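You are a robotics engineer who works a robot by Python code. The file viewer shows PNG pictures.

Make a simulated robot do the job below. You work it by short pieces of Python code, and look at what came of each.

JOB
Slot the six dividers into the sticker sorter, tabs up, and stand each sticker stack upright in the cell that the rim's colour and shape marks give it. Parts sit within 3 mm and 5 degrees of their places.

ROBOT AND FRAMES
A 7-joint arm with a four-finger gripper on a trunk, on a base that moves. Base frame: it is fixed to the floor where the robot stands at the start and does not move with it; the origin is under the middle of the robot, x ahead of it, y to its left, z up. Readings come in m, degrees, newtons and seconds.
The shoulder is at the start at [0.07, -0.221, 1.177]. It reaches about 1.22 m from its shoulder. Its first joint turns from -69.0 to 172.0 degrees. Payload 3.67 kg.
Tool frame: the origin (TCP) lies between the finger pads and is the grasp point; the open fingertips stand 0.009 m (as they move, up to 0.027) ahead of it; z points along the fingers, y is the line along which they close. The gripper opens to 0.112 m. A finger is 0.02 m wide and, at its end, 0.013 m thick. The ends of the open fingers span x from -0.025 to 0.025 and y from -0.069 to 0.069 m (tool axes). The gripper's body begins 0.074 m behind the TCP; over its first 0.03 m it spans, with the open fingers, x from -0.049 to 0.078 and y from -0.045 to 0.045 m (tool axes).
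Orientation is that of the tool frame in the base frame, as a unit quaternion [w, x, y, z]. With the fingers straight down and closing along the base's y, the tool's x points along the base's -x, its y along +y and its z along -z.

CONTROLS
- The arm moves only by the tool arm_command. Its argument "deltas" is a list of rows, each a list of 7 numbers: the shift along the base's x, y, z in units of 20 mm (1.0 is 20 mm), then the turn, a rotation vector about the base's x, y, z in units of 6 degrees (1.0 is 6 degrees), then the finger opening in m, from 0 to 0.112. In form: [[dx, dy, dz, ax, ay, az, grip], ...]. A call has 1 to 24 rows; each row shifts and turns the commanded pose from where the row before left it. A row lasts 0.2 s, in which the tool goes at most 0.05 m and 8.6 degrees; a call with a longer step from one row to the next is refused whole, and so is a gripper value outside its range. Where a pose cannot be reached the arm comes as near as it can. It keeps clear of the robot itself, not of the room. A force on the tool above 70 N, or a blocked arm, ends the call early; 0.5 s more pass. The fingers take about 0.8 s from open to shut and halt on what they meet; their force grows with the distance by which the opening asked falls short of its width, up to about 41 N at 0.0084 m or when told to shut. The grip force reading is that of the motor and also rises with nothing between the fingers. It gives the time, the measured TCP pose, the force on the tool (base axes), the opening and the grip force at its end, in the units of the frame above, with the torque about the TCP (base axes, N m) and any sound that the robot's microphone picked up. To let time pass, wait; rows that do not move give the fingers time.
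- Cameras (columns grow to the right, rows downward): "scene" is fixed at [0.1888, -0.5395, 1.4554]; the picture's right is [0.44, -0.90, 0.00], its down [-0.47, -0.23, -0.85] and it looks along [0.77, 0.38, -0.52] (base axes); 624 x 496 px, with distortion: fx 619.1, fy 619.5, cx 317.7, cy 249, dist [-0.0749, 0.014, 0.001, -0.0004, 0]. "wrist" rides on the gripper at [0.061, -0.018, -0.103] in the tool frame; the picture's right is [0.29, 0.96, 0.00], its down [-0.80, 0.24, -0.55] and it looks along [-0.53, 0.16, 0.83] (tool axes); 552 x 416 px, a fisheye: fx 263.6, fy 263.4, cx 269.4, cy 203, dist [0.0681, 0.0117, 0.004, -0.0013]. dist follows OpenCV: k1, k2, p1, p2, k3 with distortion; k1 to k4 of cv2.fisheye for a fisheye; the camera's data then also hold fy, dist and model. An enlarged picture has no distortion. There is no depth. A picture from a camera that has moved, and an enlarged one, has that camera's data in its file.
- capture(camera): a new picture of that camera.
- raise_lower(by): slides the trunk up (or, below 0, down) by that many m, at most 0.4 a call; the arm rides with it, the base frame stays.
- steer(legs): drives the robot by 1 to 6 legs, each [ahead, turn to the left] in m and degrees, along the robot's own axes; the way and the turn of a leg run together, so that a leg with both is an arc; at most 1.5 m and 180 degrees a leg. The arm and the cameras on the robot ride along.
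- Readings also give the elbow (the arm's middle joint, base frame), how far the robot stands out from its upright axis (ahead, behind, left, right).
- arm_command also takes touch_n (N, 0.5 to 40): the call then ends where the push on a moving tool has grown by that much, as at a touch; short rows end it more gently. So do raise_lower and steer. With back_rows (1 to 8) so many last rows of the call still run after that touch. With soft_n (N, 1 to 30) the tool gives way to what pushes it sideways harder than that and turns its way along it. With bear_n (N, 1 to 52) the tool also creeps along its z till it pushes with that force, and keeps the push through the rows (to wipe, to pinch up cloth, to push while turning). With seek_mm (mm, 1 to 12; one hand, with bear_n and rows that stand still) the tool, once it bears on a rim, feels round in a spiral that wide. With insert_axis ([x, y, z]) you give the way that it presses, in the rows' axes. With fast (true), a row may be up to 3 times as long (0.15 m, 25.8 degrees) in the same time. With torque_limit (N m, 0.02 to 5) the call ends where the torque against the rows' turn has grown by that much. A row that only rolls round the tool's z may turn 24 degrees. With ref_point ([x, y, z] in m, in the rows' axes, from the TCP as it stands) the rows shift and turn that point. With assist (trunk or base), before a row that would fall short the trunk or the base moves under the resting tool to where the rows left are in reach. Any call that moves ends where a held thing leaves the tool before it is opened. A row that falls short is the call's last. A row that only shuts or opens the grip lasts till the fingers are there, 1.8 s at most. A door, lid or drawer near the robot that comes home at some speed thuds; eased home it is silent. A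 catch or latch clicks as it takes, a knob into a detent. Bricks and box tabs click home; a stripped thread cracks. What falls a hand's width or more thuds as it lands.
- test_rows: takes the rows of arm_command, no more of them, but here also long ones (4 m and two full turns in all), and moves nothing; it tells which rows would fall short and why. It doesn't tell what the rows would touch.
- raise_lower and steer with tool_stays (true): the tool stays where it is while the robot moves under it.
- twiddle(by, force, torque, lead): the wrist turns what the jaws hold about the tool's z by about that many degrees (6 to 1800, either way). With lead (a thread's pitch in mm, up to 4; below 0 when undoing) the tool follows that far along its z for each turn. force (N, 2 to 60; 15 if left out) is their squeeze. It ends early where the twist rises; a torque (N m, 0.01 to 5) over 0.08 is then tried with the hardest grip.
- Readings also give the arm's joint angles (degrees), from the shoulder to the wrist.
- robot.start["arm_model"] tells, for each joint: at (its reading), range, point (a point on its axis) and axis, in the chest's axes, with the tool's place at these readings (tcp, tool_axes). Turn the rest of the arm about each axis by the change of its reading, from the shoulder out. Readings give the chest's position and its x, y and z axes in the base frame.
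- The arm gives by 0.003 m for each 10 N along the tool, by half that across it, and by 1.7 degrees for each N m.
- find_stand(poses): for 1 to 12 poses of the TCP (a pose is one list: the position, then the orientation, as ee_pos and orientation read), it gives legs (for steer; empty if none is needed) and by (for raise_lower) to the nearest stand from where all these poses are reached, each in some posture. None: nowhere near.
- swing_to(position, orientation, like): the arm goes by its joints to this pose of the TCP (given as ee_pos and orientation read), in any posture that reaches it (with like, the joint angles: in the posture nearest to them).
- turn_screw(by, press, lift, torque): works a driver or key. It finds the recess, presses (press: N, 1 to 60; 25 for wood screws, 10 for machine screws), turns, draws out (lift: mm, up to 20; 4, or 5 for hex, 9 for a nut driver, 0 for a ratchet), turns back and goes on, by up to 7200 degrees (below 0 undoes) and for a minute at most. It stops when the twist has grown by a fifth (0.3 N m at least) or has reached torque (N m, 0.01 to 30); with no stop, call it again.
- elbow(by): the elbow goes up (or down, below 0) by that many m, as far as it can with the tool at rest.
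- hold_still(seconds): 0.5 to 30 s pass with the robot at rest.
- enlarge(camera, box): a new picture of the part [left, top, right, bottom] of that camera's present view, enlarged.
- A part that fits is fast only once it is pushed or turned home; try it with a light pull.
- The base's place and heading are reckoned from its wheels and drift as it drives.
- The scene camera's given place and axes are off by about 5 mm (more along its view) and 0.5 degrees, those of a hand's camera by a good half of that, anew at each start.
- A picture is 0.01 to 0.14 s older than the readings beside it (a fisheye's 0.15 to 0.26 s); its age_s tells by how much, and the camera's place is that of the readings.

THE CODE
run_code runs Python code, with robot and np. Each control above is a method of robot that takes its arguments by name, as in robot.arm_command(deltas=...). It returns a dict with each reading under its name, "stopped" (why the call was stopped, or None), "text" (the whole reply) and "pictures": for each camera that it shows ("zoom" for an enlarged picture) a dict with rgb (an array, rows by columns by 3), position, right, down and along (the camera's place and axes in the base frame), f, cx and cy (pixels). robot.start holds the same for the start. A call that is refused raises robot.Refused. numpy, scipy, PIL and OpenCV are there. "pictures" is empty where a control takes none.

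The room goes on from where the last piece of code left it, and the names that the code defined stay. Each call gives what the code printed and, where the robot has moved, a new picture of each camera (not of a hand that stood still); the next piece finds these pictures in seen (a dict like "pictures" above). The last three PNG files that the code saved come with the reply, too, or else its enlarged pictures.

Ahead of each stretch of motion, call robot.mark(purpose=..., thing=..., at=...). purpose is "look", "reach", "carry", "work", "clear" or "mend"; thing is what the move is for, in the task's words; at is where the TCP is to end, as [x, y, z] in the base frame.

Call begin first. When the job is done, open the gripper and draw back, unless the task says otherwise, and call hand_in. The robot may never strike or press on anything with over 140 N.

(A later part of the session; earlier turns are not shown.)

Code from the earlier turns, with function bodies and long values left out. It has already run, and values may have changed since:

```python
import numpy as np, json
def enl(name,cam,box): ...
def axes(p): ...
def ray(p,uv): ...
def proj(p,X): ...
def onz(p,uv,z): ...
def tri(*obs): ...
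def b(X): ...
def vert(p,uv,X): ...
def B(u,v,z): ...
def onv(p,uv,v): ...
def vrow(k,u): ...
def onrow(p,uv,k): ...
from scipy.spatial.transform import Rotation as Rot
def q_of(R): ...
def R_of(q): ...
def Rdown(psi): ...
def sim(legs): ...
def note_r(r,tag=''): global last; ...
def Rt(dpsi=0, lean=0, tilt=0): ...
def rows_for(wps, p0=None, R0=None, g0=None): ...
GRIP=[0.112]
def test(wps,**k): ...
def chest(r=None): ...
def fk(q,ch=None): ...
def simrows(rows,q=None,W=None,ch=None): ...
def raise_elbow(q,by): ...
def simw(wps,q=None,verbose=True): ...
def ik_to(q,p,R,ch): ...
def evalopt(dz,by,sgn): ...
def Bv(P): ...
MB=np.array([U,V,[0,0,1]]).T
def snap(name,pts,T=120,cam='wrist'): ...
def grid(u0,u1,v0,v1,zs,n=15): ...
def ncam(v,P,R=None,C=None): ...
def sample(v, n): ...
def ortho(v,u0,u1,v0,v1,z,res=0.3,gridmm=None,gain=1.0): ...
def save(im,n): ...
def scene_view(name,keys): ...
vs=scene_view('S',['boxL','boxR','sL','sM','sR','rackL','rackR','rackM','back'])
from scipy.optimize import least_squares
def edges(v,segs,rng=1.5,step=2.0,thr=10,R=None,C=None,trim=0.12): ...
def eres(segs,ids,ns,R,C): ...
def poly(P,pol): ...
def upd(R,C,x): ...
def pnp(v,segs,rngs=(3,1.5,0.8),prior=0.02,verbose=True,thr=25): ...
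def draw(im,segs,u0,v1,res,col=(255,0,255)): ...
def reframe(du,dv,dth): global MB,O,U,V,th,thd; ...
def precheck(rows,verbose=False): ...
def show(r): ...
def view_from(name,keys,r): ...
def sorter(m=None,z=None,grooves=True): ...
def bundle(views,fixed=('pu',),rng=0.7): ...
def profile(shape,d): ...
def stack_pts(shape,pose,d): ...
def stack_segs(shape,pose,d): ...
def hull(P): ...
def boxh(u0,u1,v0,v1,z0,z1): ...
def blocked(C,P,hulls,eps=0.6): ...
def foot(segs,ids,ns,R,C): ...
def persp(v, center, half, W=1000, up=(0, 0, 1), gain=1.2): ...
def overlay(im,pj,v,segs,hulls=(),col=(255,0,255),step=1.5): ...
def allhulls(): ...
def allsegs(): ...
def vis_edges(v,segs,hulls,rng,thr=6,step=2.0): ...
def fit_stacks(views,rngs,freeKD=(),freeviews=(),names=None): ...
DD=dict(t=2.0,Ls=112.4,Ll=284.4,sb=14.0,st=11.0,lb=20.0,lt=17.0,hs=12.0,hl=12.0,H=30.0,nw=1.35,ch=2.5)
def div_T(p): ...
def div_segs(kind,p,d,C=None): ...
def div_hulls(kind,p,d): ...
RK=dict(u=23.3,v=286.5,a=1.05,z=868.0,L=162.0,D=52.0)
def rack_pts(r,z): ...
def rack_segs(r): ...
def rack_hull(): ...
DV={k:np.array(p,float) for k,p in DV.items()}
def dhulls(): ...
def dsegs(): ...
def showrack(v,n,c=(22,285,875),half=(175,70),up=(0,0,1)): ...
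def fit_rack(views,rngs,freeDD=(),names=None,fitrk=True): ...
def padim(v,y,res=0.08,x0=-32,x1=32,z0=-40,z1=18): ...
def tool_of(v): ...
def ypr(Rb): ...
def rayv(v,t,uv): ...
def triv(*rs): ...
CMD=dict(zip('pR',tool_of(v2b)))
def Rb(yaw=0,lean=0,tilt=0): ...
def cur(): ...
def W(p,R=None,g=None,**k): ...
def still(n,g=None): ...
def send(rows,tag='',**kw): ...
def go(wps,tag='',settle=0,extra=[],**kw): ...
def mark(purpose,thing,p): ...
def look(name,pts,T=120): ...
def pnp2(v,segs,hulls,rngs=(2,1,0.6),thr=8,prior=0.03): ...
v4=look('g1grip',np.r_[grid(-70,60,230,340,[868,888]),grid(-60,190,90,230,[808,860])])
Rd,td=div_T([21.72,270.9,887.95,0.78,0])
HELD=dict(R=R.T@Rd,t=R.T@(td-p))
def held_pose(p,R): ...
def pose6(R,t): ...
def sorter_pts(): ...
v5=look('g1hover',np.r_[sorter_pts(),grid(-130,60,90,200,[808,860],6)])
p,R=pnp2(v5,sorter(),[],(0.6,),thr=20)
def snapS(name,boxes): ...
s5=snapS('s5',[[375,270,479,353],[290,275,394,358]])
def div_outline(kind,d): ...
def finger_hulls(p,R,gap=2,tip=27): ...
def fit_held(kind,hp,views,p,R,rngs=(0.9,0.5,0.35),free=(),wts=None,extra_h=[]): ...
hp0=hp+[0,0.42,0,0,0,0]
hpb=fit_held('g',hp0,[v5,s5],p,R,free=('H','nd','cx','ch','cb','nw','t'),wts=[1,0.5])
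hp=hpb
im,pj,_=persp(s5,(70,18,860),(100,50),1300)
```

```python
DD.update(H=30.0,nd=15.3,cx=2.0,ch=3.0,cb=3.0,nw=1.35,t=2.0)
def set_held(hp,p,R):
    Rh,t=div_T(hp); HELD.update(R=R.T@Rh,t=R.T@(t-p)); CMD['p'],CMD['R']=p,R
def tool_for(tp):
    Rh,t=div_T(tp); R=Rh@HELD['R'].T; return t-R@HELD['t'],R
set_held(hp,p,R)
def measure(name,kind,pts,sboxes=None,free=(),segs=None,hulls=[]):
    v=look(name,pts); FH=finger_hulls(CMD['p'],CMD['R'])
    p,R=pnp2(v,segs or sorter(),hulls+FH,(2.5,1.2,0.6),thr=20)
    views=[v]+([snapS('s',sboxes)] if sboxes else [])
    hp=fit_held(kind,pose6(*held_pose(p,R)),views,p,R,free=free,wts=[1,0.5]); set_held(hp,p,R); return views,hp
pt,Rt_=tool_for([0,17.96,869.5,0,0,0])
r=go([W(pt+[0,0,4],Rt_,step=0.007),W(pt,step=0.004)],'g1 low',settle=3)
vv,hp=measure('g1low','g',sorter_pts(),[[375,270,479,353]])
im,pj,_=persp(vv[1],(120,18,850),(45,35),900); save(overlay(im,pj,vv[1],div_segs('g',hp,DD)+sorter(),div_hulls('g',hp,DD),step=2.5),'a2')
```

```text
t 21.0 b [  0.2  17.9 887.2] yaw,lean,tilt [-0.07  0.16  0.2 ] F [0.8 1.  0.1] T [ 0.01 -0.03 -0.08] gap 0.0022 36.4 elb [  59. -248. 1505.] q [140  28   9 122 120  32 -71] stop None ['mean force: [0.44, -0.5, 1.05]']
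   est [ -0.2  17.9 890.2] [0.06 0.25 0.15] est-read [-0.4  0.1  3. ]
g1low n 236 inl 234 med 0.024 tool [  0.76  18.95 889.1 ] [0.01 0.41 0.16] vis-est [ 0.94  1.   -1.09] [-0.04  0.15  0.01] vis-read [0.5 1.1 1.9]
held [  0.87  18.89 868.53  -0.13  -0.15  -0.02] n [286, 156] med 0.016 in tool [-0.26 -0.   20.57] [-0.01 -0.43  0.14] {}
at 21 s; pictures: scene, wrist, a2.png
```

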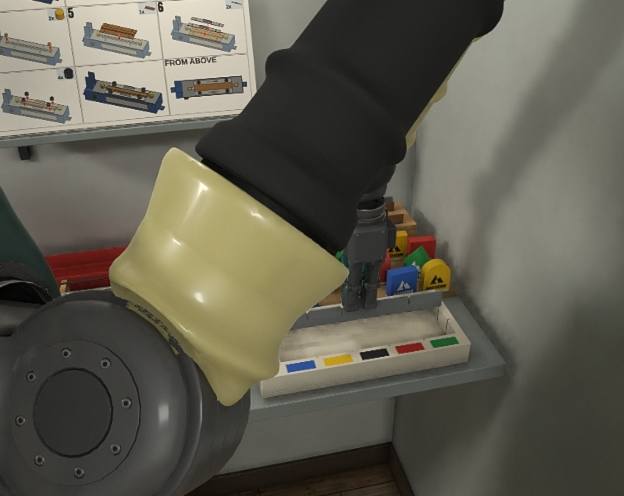

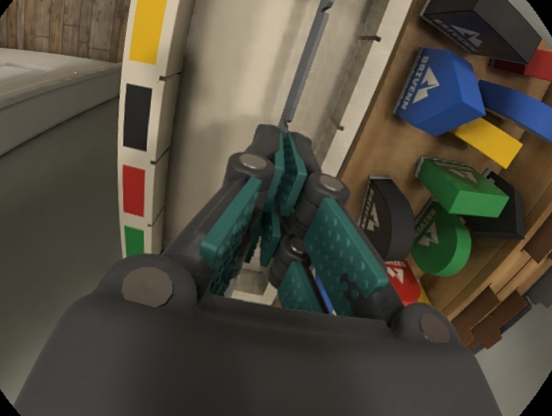

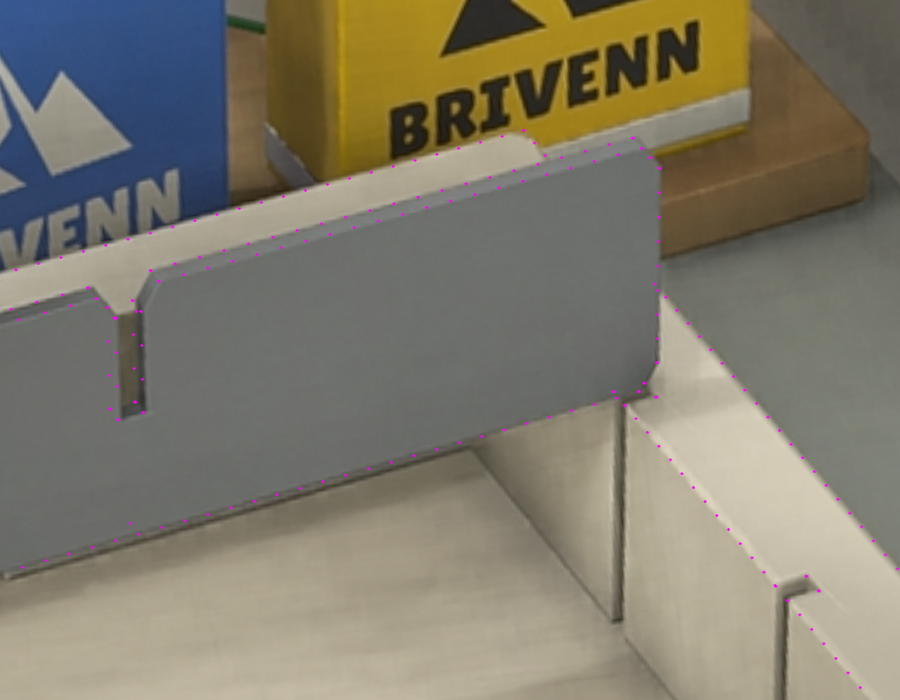

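```python
r=robot.hold_still(seconds=1.0); note_r(r); show(r)
vv,hp=measure('g1low2','g',sorter_pts(),[[375,270,479,353]])
save(vv[0]['raw']['rgb'],'a2')
```

```text
t 22.0 b [  0.2  17.8 887.3] yaw,lean,tilt [-0.07  0.16  0.2 ] F [ 1.5 -0.6  1. ] T [ 0.05 -0.12  0.09] gap 0.0022 36.4 elb [  59. -248. 1505.] q [140  28   9 122 120  32 -71] stop None ['mean force: [0.47, -0.75, 0.99]']
g1low2 n 242 inl 240 med 0.024 tool [  1.14  18.9  888.94] [0.   0.34 0.16] vis-est [ 0.39 -0.05 -0.16] [-0.01 -0.07 -0.  ] vis-read [1.  1.1 1.6]
held [  1.27  18.88 868.32  -0.1   -0.1   -0.04] n [284, 182] med 0.021 in tool [-0.25  0.03 20.62] [-0.06 -0.38  0.1 ] {}
at 22 s; pictures: scene, wrist, a2.png
```

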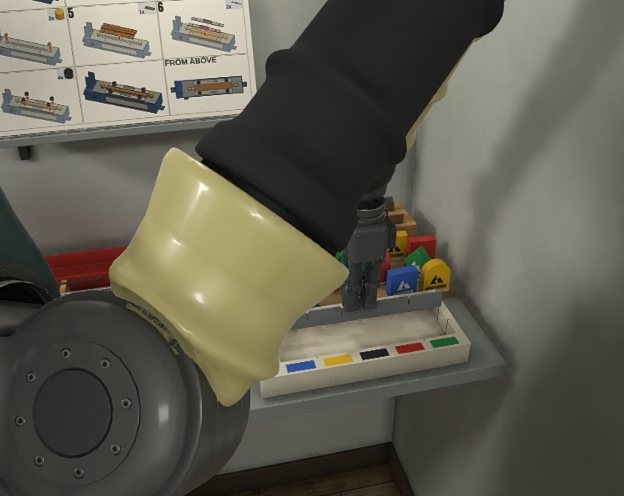

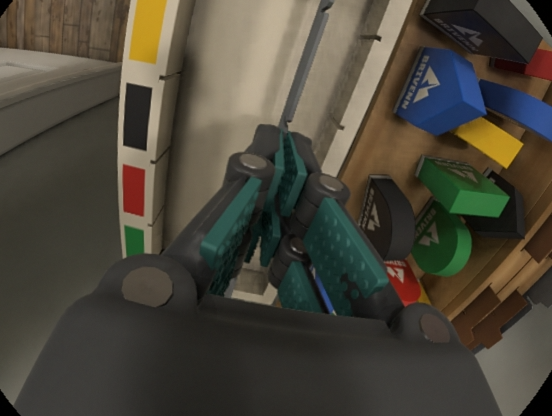

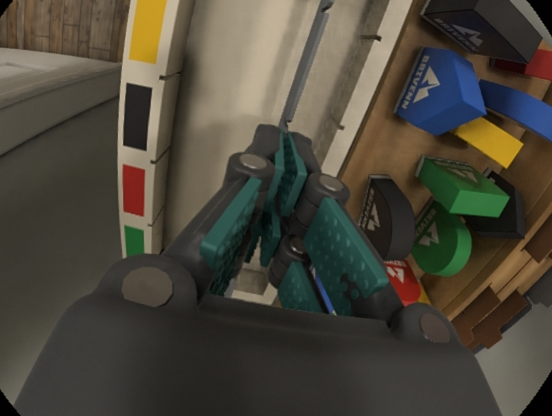

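```python
def finger_hulls(p,R,gap=2,tip=27):
    H=[]
    for sg in (-1,1):
        pts=[[x,sg*y,z] for x in (-26,26) for y,z in [(gap/2-0.8,tip+1),(gap/2+13,tip+1),(gap/2-0.8,-25),(gap/2+16,-25)]]; H.append(hull(np.array(pts)@R.T+p))
    return H
def land(): return sorter()+allsegs()
def remeasure(views,kind,free=(),segs=None):
    v=views[0]; FH=finger_hulls(CMD['p'],CMD['R'])
    p,R=pnp2(v,segs or land(),allhulls()[:-1]+[rack_hull()]+FH,(2.5,1.2,0.6,0.4),thr=12)
    hp=fit_held(kind,pose6(*held_pose(p,R)),views,p,R,free=free,wts=[1,0.5]); set_held(hp,p,R); return hp
def measure(name,kind,pts,sboxes=None,free=(),segs=None):
    views=[look(name,pts)]+([snapS('s',sboxes)] if sboxes else [])
    return views,remeasure(views,kind,free,segs)
hp=remeasure(vv,'g')
save(draw(ortho(vv[0],-130,160,-90,80,838,0.25,20),sorter(),-130,80,0.25),'a1')
```

```text
g1low2 n 661 inl 651 med 0.03 tool [  1.06  19.09 888.95] [0.03 0.25 0.27] vis-est [-0.08  0.19  0.  ] [ 0.02 -0.09  0.12] vis-read [0.9 1.3 1.6]
held [  1.26  19.06 868.17  -0.05  -0.22  -0.01] n [354, 195] med 0.021 in tool [-0.29  0.06 20.78] [-0.05 -0.27  0.08] {}
at 22 s; pictures: a1.png
```

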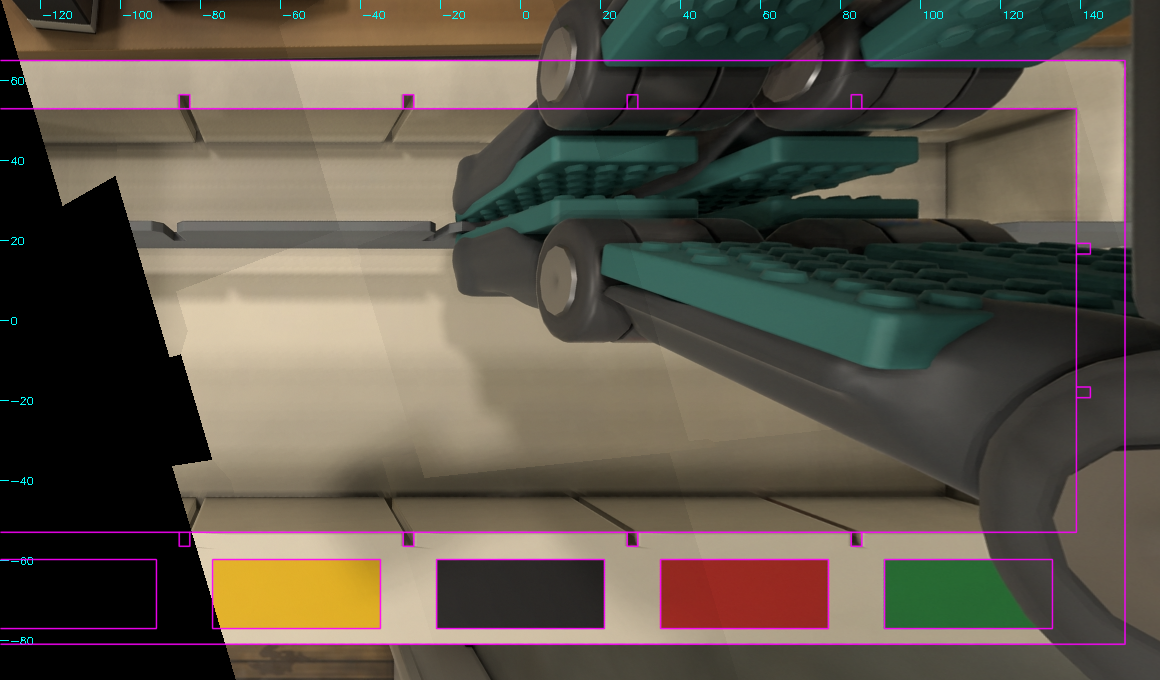

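```python
mark('work','long divider',(0,18,859))
def nudge(d,n=1,settle=3,dR=None,**kw):
    d=np.array(d,float); rv=np.zeros(3) if dR is None else MB@np.array(dR,float)/6
    rows=[[*map(float,MB@d/20/n),*map(float,rv/n),GRIP[0]] for i in range(n)]+still(settle); return send(rows,'nudge',**kw)
r=nudge([-1.0,-1.0,-0.5],2)
vv,hp=measure('g1low3','g',np.r_[sorter_pts(),grid(-100,40,90,200,[808,860],5)],[[375,270,479,353]])
im,pj,_=persp(vv[1],(120,18,850),(45,35),900); save(overlay(im,pj,vv[1],div_segs('g',hp,DD)+sorter(),div_hulls('g',hp,DD),step=2.5),'a2')
```

```text
t 23.1 b [ -0.   17.4 886. ] yaw,lean,tilt [-0.07  0.16  0.2 ] F [-1.1 -1.2 -0.4] T [ 0.03 -0.01  0.01] gap 0.0022 37.1 elb [  59. -248. 1505.] q [140  28   9 122 120  32 -71] stop None ['mean force: [-0.11, -0.48, 0.0]']
   est [  0.1  18.1 888.4] [0.03 0.25 0.27] est-read [0.1 0.6 2.4]
g1low3 n 1220 inl 1194 med 0.043 tool [  0.14  18.16 888.57] [0.01 0.33 0.33] vis-est [0.08 0.07 0.12] [-0.02  0.08  0.06] vis-read [0.2 0.7 2.6]
held [  0.28  18.11 867.74  -0.08  -0.18  -0.03] n [482, 197] med 0.027 in tool [-0.27  0.07 20.83] [-0.15 -0.36  0.09] {}
at 23 s; pictures: scene, wrist, a2.png
```

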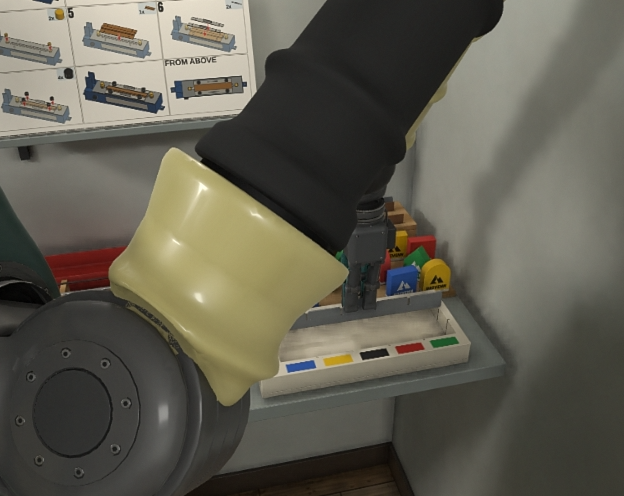

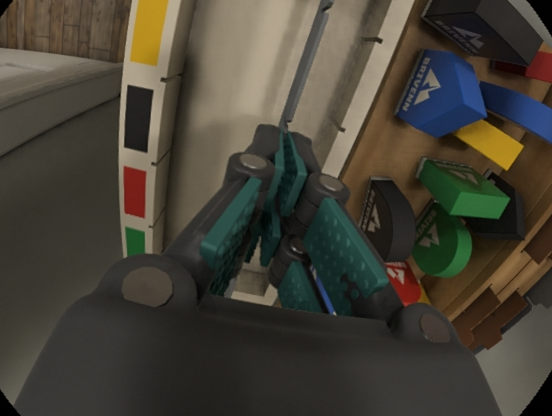

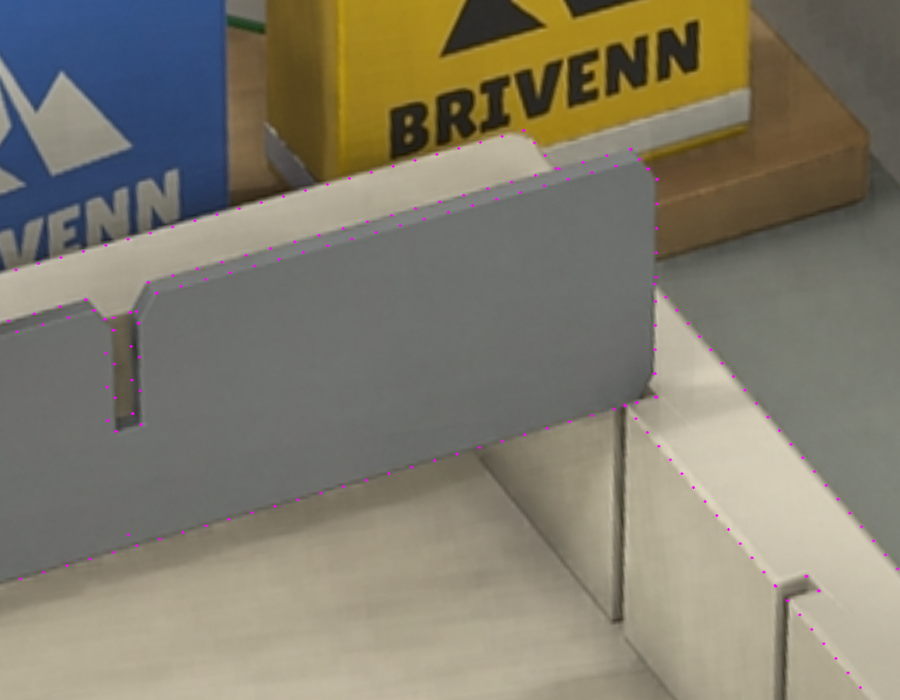

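```python
def drows(steps): return [[*map(float,MB@np.array(d,float)/20),0,0,0,GRIP[0]] for d in steps]
r=send(drows([[-0.2,-0.15,-1],[0,0,-2],[0,0,-3]]+[[0,0,-5]]*4+[[0,0,-2.5],[0,0,-1.5],[0,0,-1]])+still(2),'insert g1',touch_n=5)
print(r['text'])
```

```text
t 25.9 b [ -1.6  17.6 856.9] yaw,lean,tilt [-0.07  0.16  0.2 ] F [-0.6  0.4  1.7] T [ 0.08  0.43 -0.04] gap 0.0022 36.7 elb [  61. -224. 1492.] q [137  27   8 122 118  29 -69] stop stopped in row 11: the force on the tool changed by as much as was asked; the commanded pose now lies on the row's line, as far along as the tool got []
   est [ -0.6  18.6 858.3] [-0.07  0.16  0.2 ] est-read [1.  1.  1.4]
time_s: 25.9
ee_pos: [0.9101, -0.2447, 0.8569]
orientation: [-0.002, 0.429, 0.903, -0.001]
ft_force: [-0.1, 0.7, 1.7]
torque: [0.38, 0.21, -0.04]
finger_gap: 0.0022
gripper_force: 36.7
joint angles: [136.8, 26.8, 8.5, 121.6, 118.3, 29.0, -68.9]
elbow: [0.7628, -0.4461, 1.4921]
joints allow a turn about the tool's z of: [280.0, -110.0]
trunk travel left (down, up): [-0.624, 0.216]
robot x, y, heading: [0.2468, -0.1087, 14.4]
stands out: [0.679, 0.28, 0.3, 0.539]
chest position: [0.2478, -0.1093, 1.1748]
chest axes: [[0.9689, 0.2476, -0.0001], [-0.2476, 0.9689, 0.0004], [0.0002, -0.0004, 1.0]]
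stops so far: 1
stopped in row 11: the force on the tool changed by as much as was asked; the commanded pose now lies on the row's line, as far along as the tool got
at 26 s; pictures: scene, wrist
```

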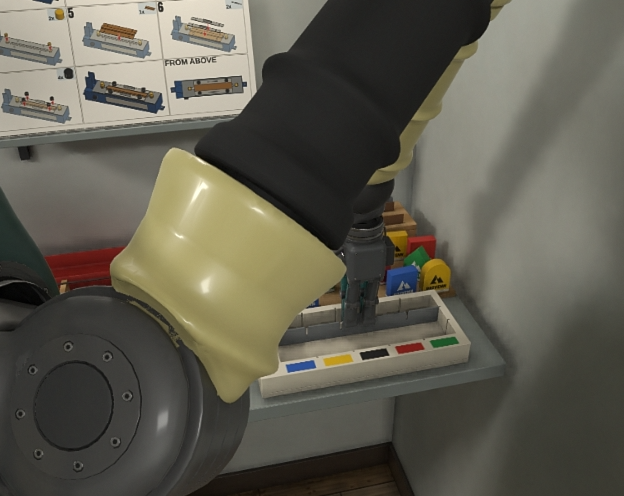

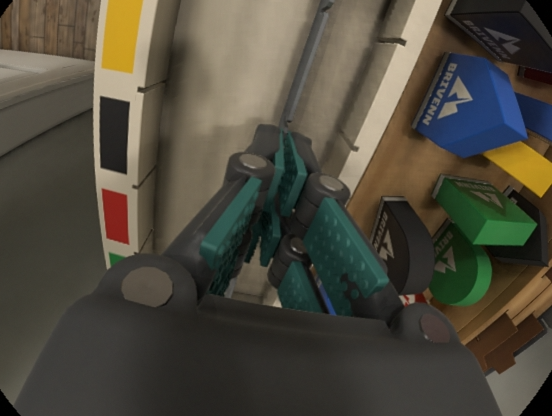

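```python
vv,hp=measure('g1seat','g',np.r_[sorter_pts(),grid(-100,40,90,200,[808,860],5)],[[375,270,479,353],[290,285,394,368]])
im,pj,_=persp(vv[1],(50,10,835),(120,55),1300); save(im,'a2')
```

```text
g1seat n 1015 inl 1006 med 0.035 tool [ -0.44  18.32 859.03] [0.01 0.36 0.31] vis-est [ 0.15 -0.24  0.73] [0.08 0.2  0.11] vis-read [1.2 0.8 2.1]
held [ -0.26  18.24 838.07  -0.05  -0.11  -0.04] n [475, 391] med 0.036 in tool [-0.31  0.03 20.96] [-0.2  -0.4   0.06] {}
at 26 s; pictures: a2.png
```

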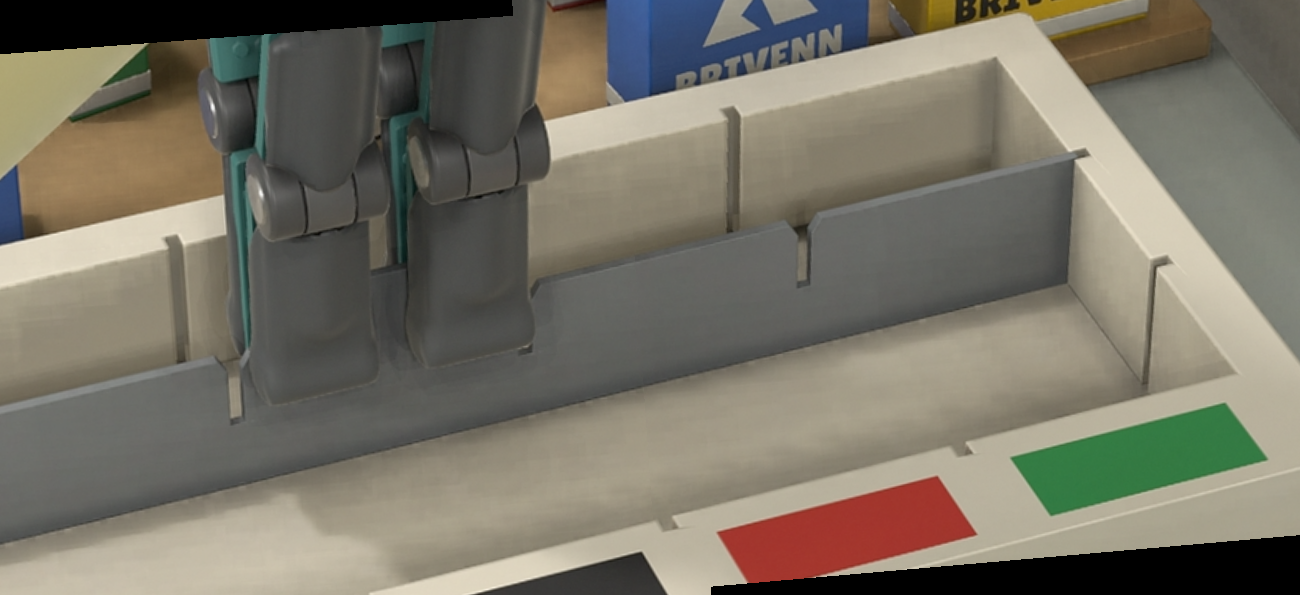

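```python
PL={'g1':hp}
mark('clear','long divider',CMD['p']+[0,0,40])
r=send(still(1,0.014),'open')
p=CMD['p'].copy()
mark('reach','second long divider',(21.0,322.8,908))
r=go([W(p+[0,0,50],step=0.02,rad=0.02),W((8,130,958),Rb(0.78),step=0.045,rad=0.05),W((21,322.8,958),step=0.04,rad=0.02),W((21,322.8,934),step=0.012)],'pre g2',settle=3)
def rackpts(): return np.r_[grid(-70,60,230,340,[868,888],6),grid(-60,190,90,230,[808,860],8)]
v=look('g2pre',rackpts())
def pnp_rack(v,gap=14): 
    p,R=pnp2(v,allsegs()+rack_segs(RK)+dsegs(),allhulls()+dhulls()+[rack_hull()]+finger_hulls(CMD['p'],CMD['R'],gap),(2.0,1.0,0.6,0.4)); CMD['p'],CMD['R']=p,R; return p,R
p,R=pnp2(v,allsegs()+rack_segs(RK),allhulls()+dhulls()+[rack_hull()],(2.5,1.2)); p,R=pnp_rack(v)
im,pj,_=persp(v,(0,300,875),(90,90),900,up=(1,0,0)); save(overlay(im,pj,v,dsegs()+rack_segs(RK)+allsegs(),allhulls()+dhulls()+[rack_hull()],step=2.5),'a1')
```

```text
t 26.7 b [ -1.3  17.6 856.7] yaw,lean,tilt [-0.07  0.26  0.25] F [-0.1  0.2 -0.4] T [-0.05 -0.01  0.  ] gap 0.0138 0.1 elb [  60. -221. 1492.] q [137  27   8 122 118  29 -69] stop None ['mean force: [-0.11, 0.22, 0.18]']
   est [ -0.4  18.3 859. ] [0.01 0.36 0.31] est-read [0.9 0.7 2.3]
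t 29.9 b [ 20.8 321.4 933.2] yaw,lean,tilt [ 0.8  -0.31 -0.15] F [ 0.1 -0.6  0. ] T [-0.    0.01  0.  ] gap 0.0138 0.1 elb [  23.  -94. 1401.] q [120  18  30  78 137  56 -86] stop None ['mean force: [0.06, 0.05, -0.32]']
   est [ 21.  322.8 934. ] [0.78 0.   0.  ] est-read [0.2 1.4 0.8]
g2pre n 1347 inl 995 med 0.144 tool [ 21.64 322.92 934.  ] [ 0.8  -0.3   0.15] vis-est [ 0.64  0.12 -0.  ] [ 0.02 -0.3   0.15] vis-read [0.8 1.5 0.8]
g2pre n 1342 inl 1251 med 0.081 tool [ 21.6  322.41 935.01] [ 0.83 -0.25 -0.15] vis-est [ 0.6  -0.39  1.01] [ 0.05 -0.25 -0.15] vis-read [0.8 1.  1.8]
at 30 s; pictures: scene, wrist, a1.png
```

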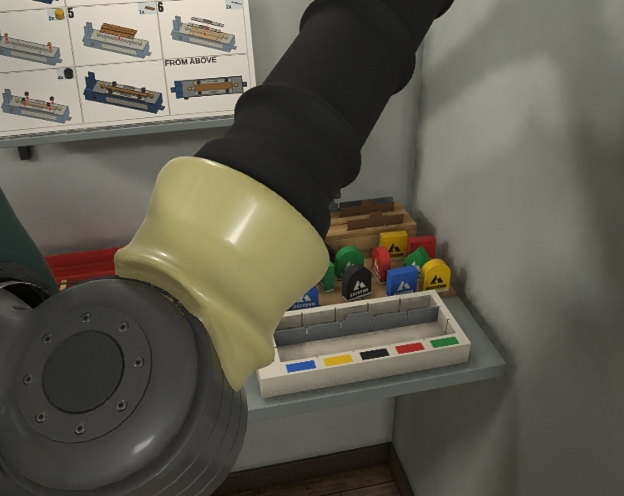

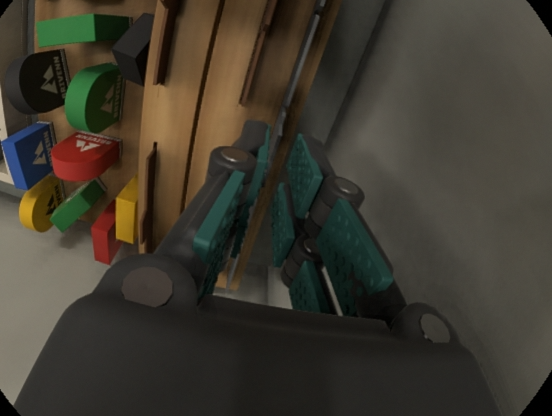

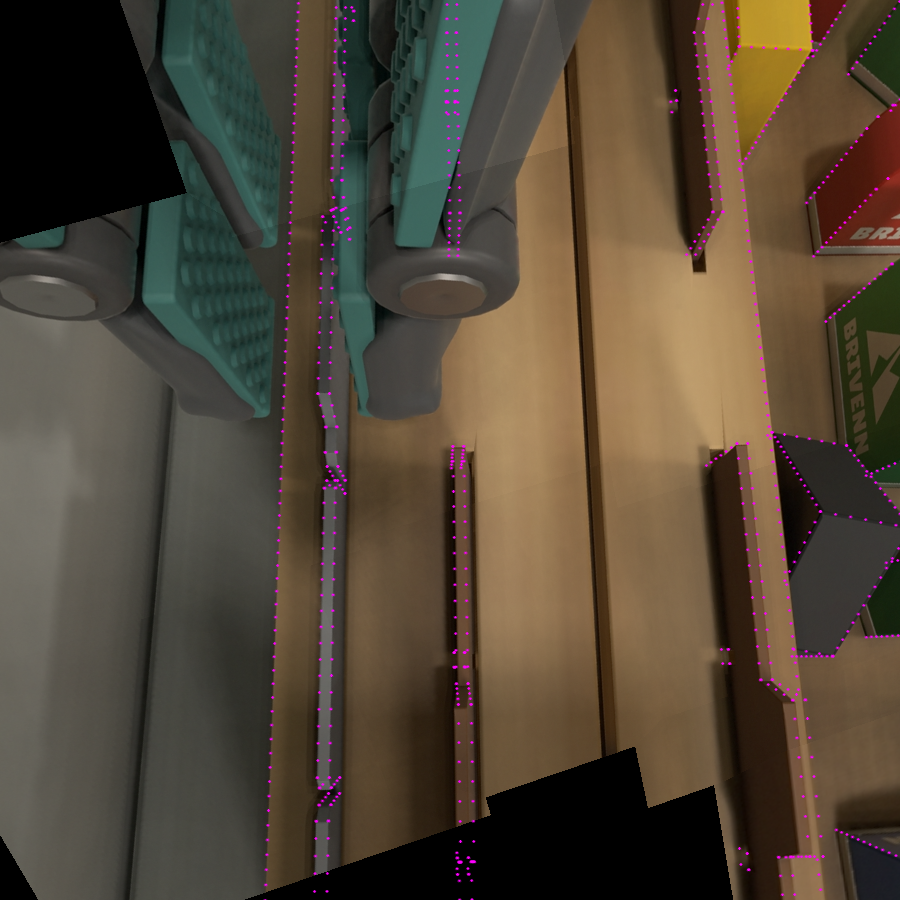

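```python
r=go([W((21.0,322.8,918),Rb(0.78),step=0.012),W((21.0,322.8,908),step=0.008)],'down g2',extra=still(1,0.0),settle=1)
assert 0.001<r['finger_gap']<0.004 and not r['stopped']
p=CMD['p'].copy(); del DV['g2']
HELD.update(R=np.diag([-1,1,-1.]),t=np.array([0,0.05,20.5]))
mark('carry','second long divider',(0,-18,859))
r=go([W(p+[0,0,16],step=0.008),W(p+[0,0,64],step=0.025,rad=0.015),W((15,190,968),step=0.04,rad=0.04),W((3,30,945),Rb(0),step=0.04,rad=0.03),W((0,-18,922),step=0.025,rad=0.012),W((0,-18,900),step=0.012),W((0,-18,893),step=0.005)],'carry g2',settle=3)
vv,hp=measure('g2hover','g',np.r_[sorter_pts(),grid(-100,40,90,200,[808,860],5)],[[375,275,479,358]])
im,pj,_=persp(vv[1],(110,-18,850),(55,40),900); save(overlay(im,pj,vv[1],div_segs('g',hp,DD)+sorter(),div_hulls('g',hp,DD),step=2.5),'a2')
```

```text
t 31.6 b [ 19.5 320.6 906. ] yaw,lean,tilt [ 0.7   0.2  -0.16] F [ 0.4 -0.6  0.6] T [ 0.02 -0.03  0.03] gap 0.0021 36.2 elb [  26.  -85. 1388.] q [118  18  30  78 137  54 -87] stop None ['mean force: [-0.02, 0.07, 0.15]']
   est [ 21.  322.8 908. ] [ 0.78  0.   -0.  ] est-read [1.5 2.2 2. ]
t 35.7 b [ -1.  -18.8 890.2] yaw,lean,tilt [-0.07  0.31 -0.11] F [-0.2  0.3 -0.6] T [ 0.02  0.01 -0.02] gap 0.0021 36.4 elb [  63. -272. 1514.] q [143  30   6 126 117  31 -68] stop None ['mean force: [0.08, 0.08, -0.54]']
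   est [  0. -18. 893.] [ 0.  0. -0.] est-read [1.  0.8 2.8]
g2hover n 1290 inl 1252 med 0.042 tool [ -0.27 -17.88 891.88] [-0.24  0.29 -0.  ] vis-est [-0.27  0.12 -1.12] [-0.24  0.29 -0.  ] vis-read [0.7 0.9 1.7]
held [ -0.25 -17.65 872.11  -0.26   0.13   0.33] n [475, 110] med 0.032 in tool [-0.12  0.23 19.77] [-0.13  0.05  0.02] {}
at 36 s; pictures: scene, wrist, a2.png
```

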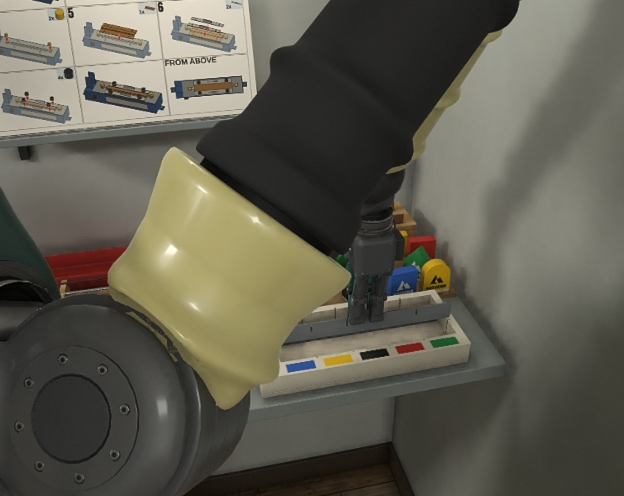

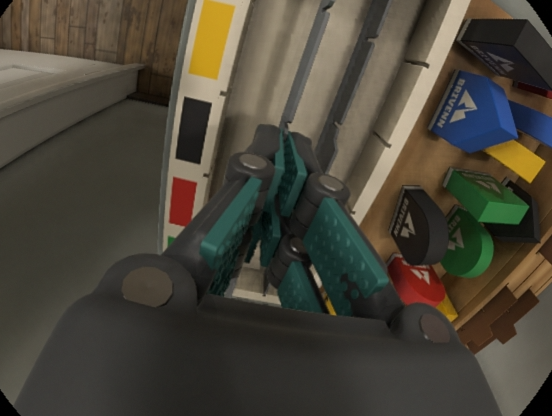

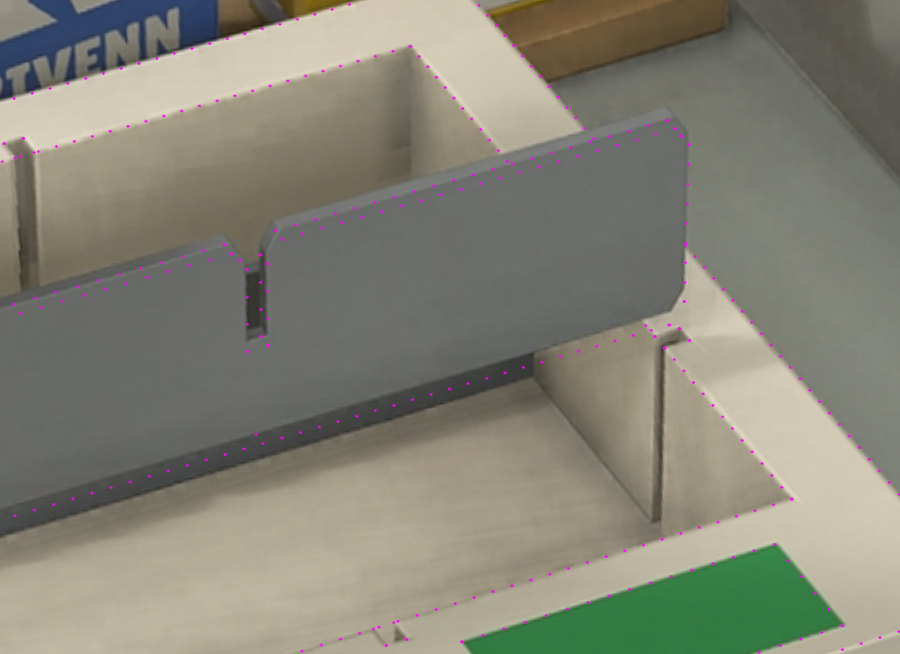

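```python
p,R=CMD['p'],CMD['R']
h1=fit_held('g',hp,vv[:1],p,R)
h2=fit_held('g',hp+[0,-0.15,0.5,0,0,-0.45],vv,p,R,rngs=(0.7,0.5,0.35),wts=[1,0.5])
hp=h2; set_held(hp,p,R)
im,pj,_=persp(vv[1],(110,-18,850),(55,40),900); save(overlay(im,pj,vv[1],div_segs('g',hp,DD)+sorter(),div_hulls('g',hp,DD),step=2.5),'a2')
im,pj,_=persp(vv[0],(-55,-18,865),(25,45),550,up=(1,0,0),gain=1.4); save(np.hstack([im.copy(),overlay(im,pj,vv[0],div_segs('g',hp,DD),div_hulls('g',hp,DD),step=2)]),'a1')
```

```text
held [ -0.21 -17.8  873.05  -0.3    0.18   0.05] n [489] med 0.023 in tool [-0.15  0.08 18.83] [-0.17 -0.23  0.06] {}
held [ -0.24 -17.85 873.43  -0.32   0.21  -0.09] n [490, 200] med 0.029 in tool [-0.12  0.03 18.45] [-0.2  -0.37  0.08] {}
at 36 s; pictures: a2.png, a1.png
```

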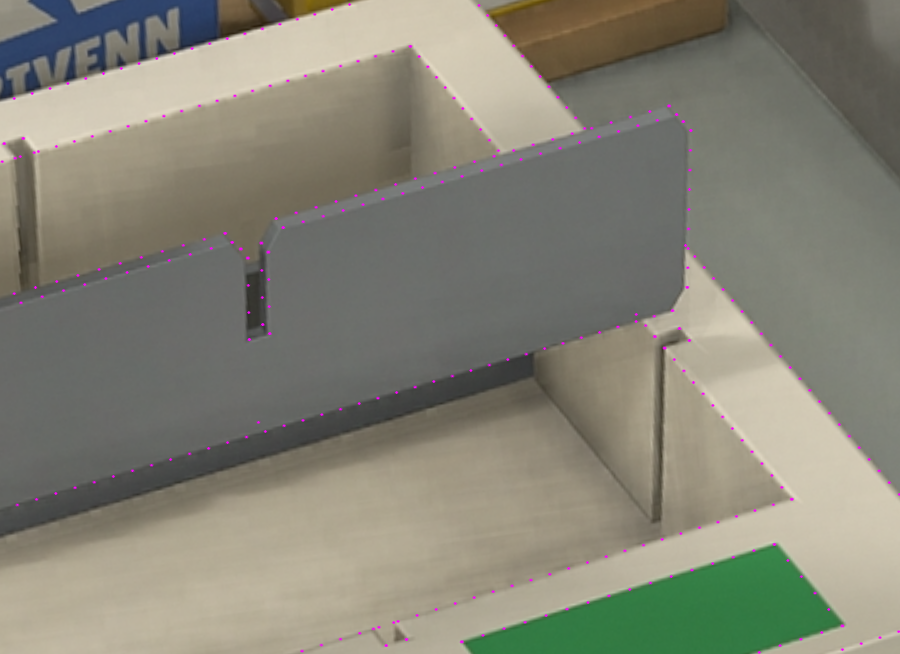

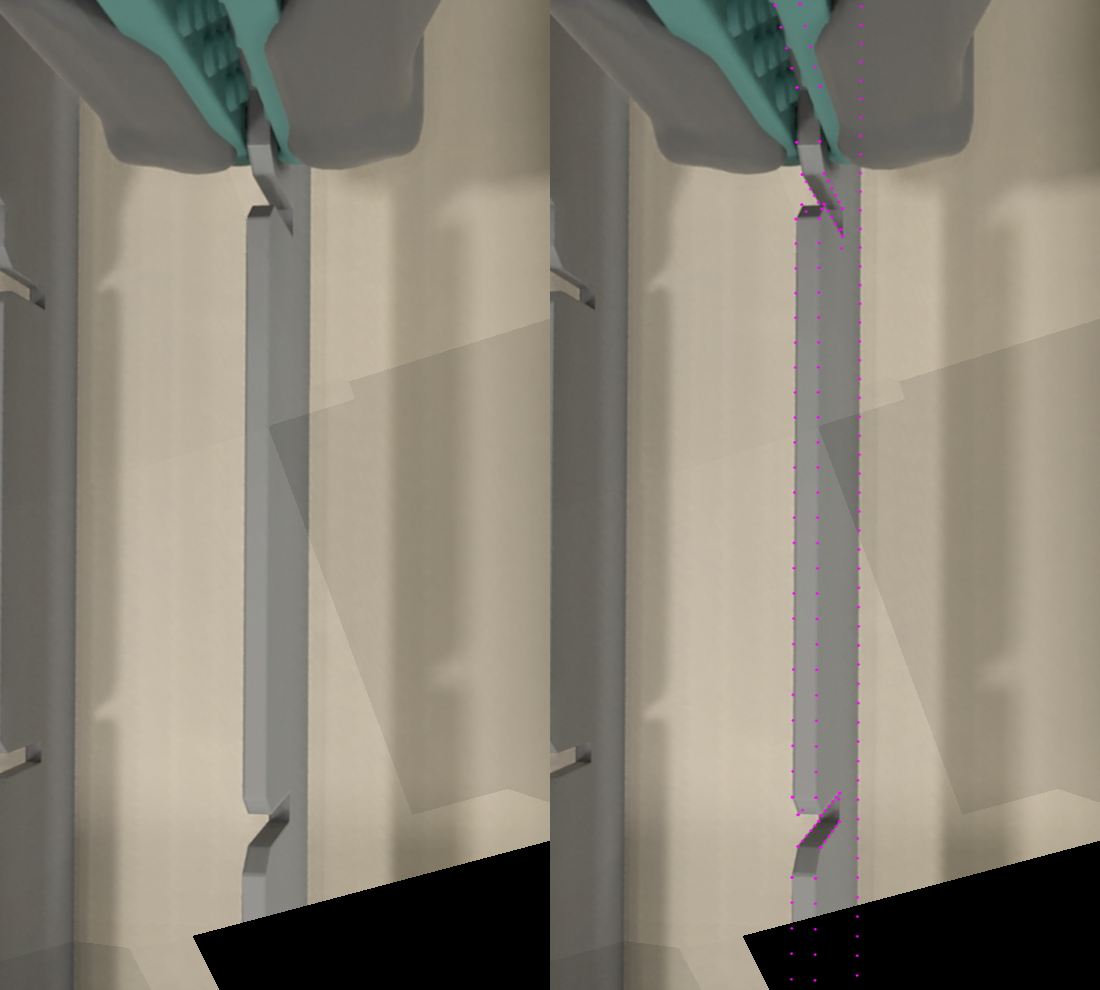

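```python
mark('work','second long divider',(0,-18,857))
r=nudge([0.2,-0.22,-4.4],2,dR=[0,0,0.31])
vv,hp=measure('g2low','g',np.r_[sorter_pts(),grid(-100,40,90,200,[808,860],5)],[[375,275,479,358]])
im,pj,_=persp(vv[1],(110,-18,850),(55,40),900); save(overlay(im,pj,vv[1],div_segs('g',hp,DD)+sorter(),div_hulls('g',hp,DD),step=2.5),'a2')
```

```text
t 36.8 b [ -2.  -19.4 887.8] yaw,lean,tilt [ 0.19  0.15 -0.05] F [-0.  -0.5 -0.6] T [-0.04  0.    0.04] gap 0.0021 36.5 elb [  63. -268. 1513.] q [142  30   6 126 116  30 -68] stop None ['mean force: [0.01, 0.26, -0.31]']
   est [ -0.1 -18.1 887.5] [ 0.07  0.29 -0.  ] est-read [ 1.9  1.3 -0.3]
g2low n 1258 inl 1221 med 0.041 tool [ -0.74 -18.32 888.15] [ 0.27  0.3  -0.02] vis-est [-0.67 -0.22  0.67] [ 0.2   0.02 -0.01] vis-read [1.2 1.1 0.4]
held [ -0.68 -18.23 869.34   0.21   0.17   0.04] n [484, 208] med 0.026 in tool [-0.16  0.09 18.81] [-0.15 -0.26  0.06] {}
at 37 s; pictures: scene, wrist, a2.png
```

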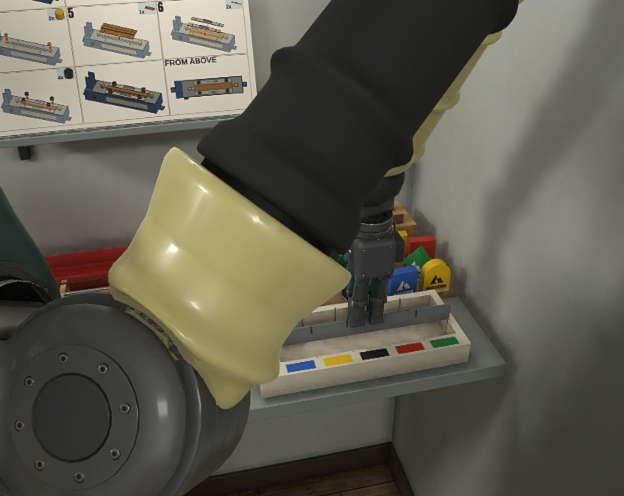

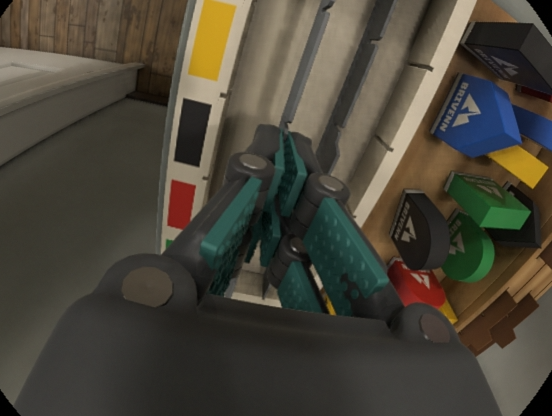

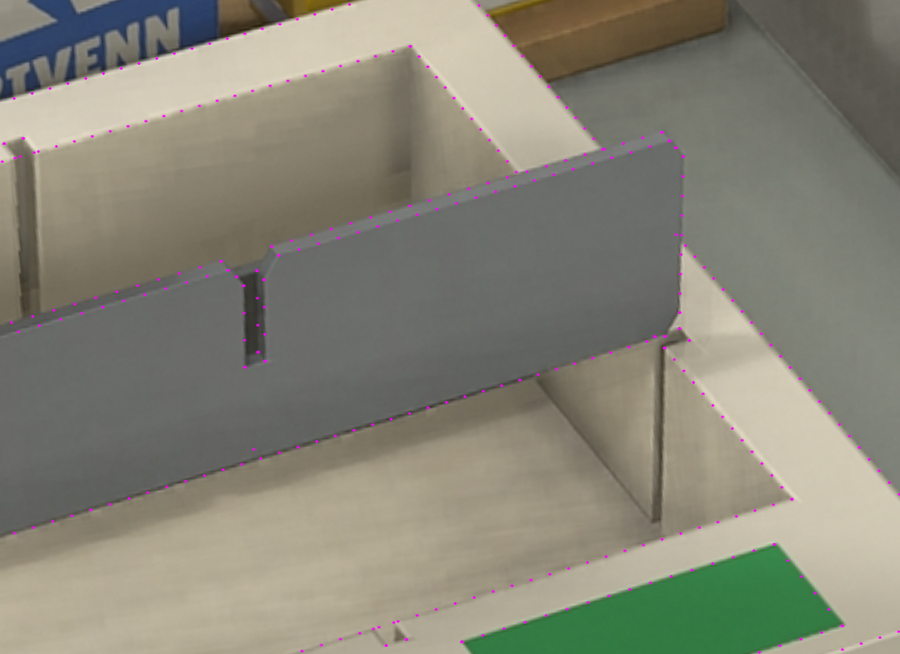

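```python
r=nudge([0.5,0.15,-0.9],1,dR=[0,0,-0.11])
vv,hp=measure('g2low2','g',np.r_[sorter_pts(),grid(-100,40,90,200,[808,860],5)],[[375,275,479,358]])
im,pj,_=persp(vv[1],(110,-18,850),(55,40),900); save(overlay(im,pj,vv[1],div_segs('g',hp,DD)+sorter(),div_hulls('g',hp,DD),step=2.5),'a2')
```

```text
t 37.7 b [ -0.7 -18.9 884. ] yaw,lean,tilt [ 0.19  0.15 -0.05] F [0.5 0.2 0.1] T [ 0.01 -0.01 -0.03] gap 0.0021 36.5 elb [  66. -269. 1512.] q [142  30   6 126 116  30 -69] stop None ['mean force: [-0.25, 0.05, -0.41]']
   est [ -0.2 -18.2 887.3] [ 0.16  0.3  -0.02] est-read [0.4 0.8 3.3]
g2low2 n 1251 inl 1215 med 0.04 tool [  0.32 -17.33 886.86] [0.29 0.31 0.01] vis-est [ 0.57  0.85 -0.39] [0.13 0.   0.03] vis-read [1.  1.6 2.9]
held [  0.4  -17.23 867.99   0.24   0.09   0.06] n [481, 203] med 0.027 in tool [-0.18  0.1  18.86] [-0.1  -0.24  0.05] {}
at 38 s; pictures: scene, wrist, a2.png
```

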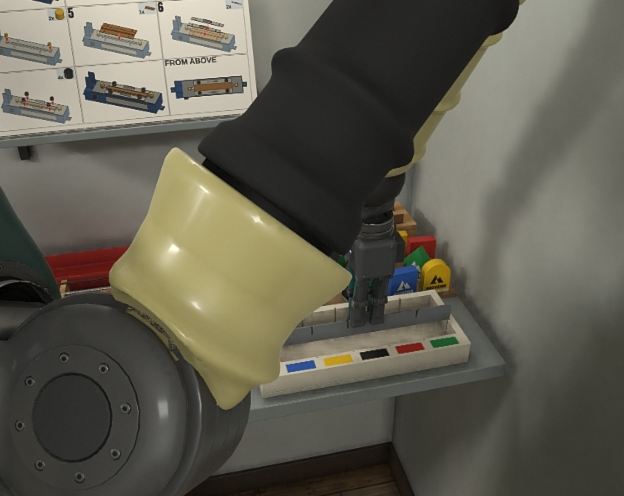

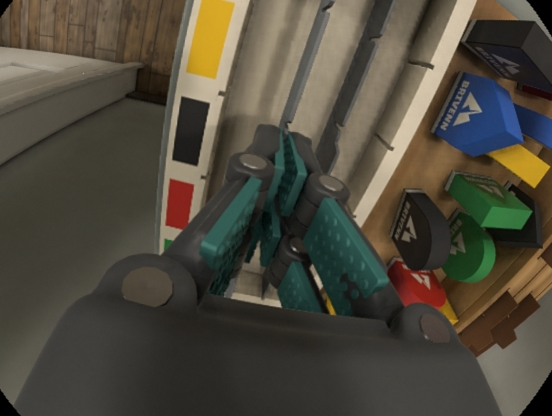

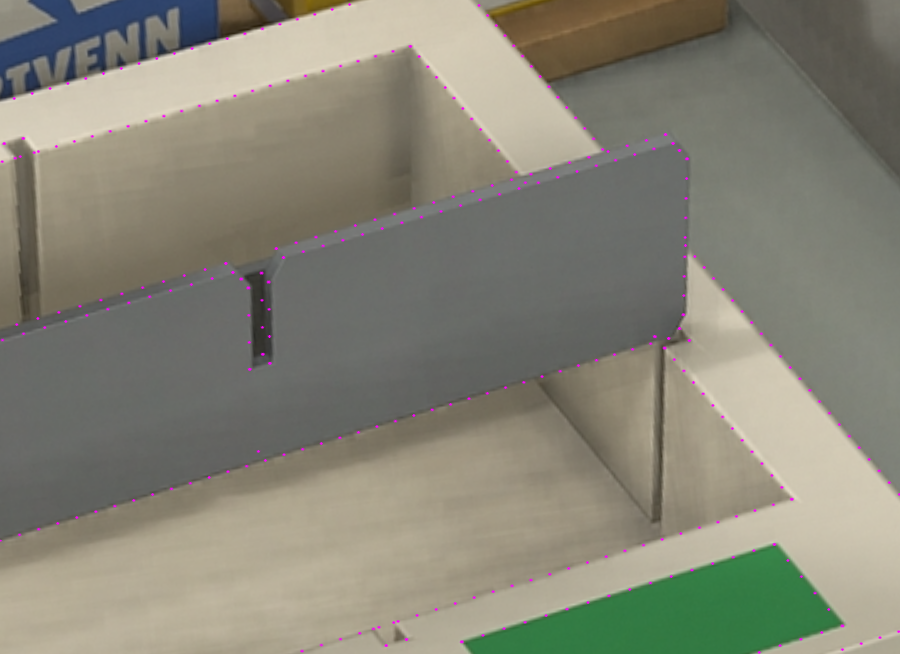

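```python
def drows(steps):
    return [[*map(float,MB@np.array(d[:3],float)/20),*map(float,MB@np.array(d[3:6] if len(d)>3 else [0,0,0],float)/6),GRIP[0]] for d in steps]
r=send(drows([[0,0,-1.0],[-0.1,-0.35,-0.4,0,0,-0.12],[-0.1,-0.35,-0.4,0,0,-0.12]])+still(3),'ease g2')
vv,hp=measure('g2low3','g',np.r_[sorter_pts(),grid(-100,40,90,200,[808,860],5)],[[375,275,479,358]])
im,pj,_=persp(vv[1],(110,-18,850),(55,40),900); save(overlay(im,pj,vv[1],div_segs('g',hp,DD)+sorter(),div_hulls('g',hp,DD),step=2.5),'a2')
```

```text
t 39.1 b [ -0.8 -20.5 884.5] yaw,lean,tilt [-0.07  0.1  -0.21] F [-0.5  1.2 -0.5] T [ 0.05 -0.02  0.13] gap 0.0021 37.0 elb [  63. -266. 1512.] q [142  29   6 126 116  30 -68] stop None ['mean force: [0.77, 0.71, -0.2]']
   est [  0.1 -18.  885.1] [0.05 0.31 0.01] est-read [0.9 2.5 0.6]
g2low3 n 1253 inl 1220 med 0.04 tool [  0.21 -18.58 885.79] [ 0.    0.13 -0.1 ] vis-est [ 0.09 -0.55  0.74] [-0.05 -0.17 -0.11] vis-read [1.  1.9 1.3]
held [  0.32 -18.48 867.06  -0.01   0.38  -0.19] n [480, 201] med 0.024 in tool [-0.15  0.06 18.73] [-0.28 -0.32  0.01] {}
at 39 s; pictures: scene, wrist, a2.png
```

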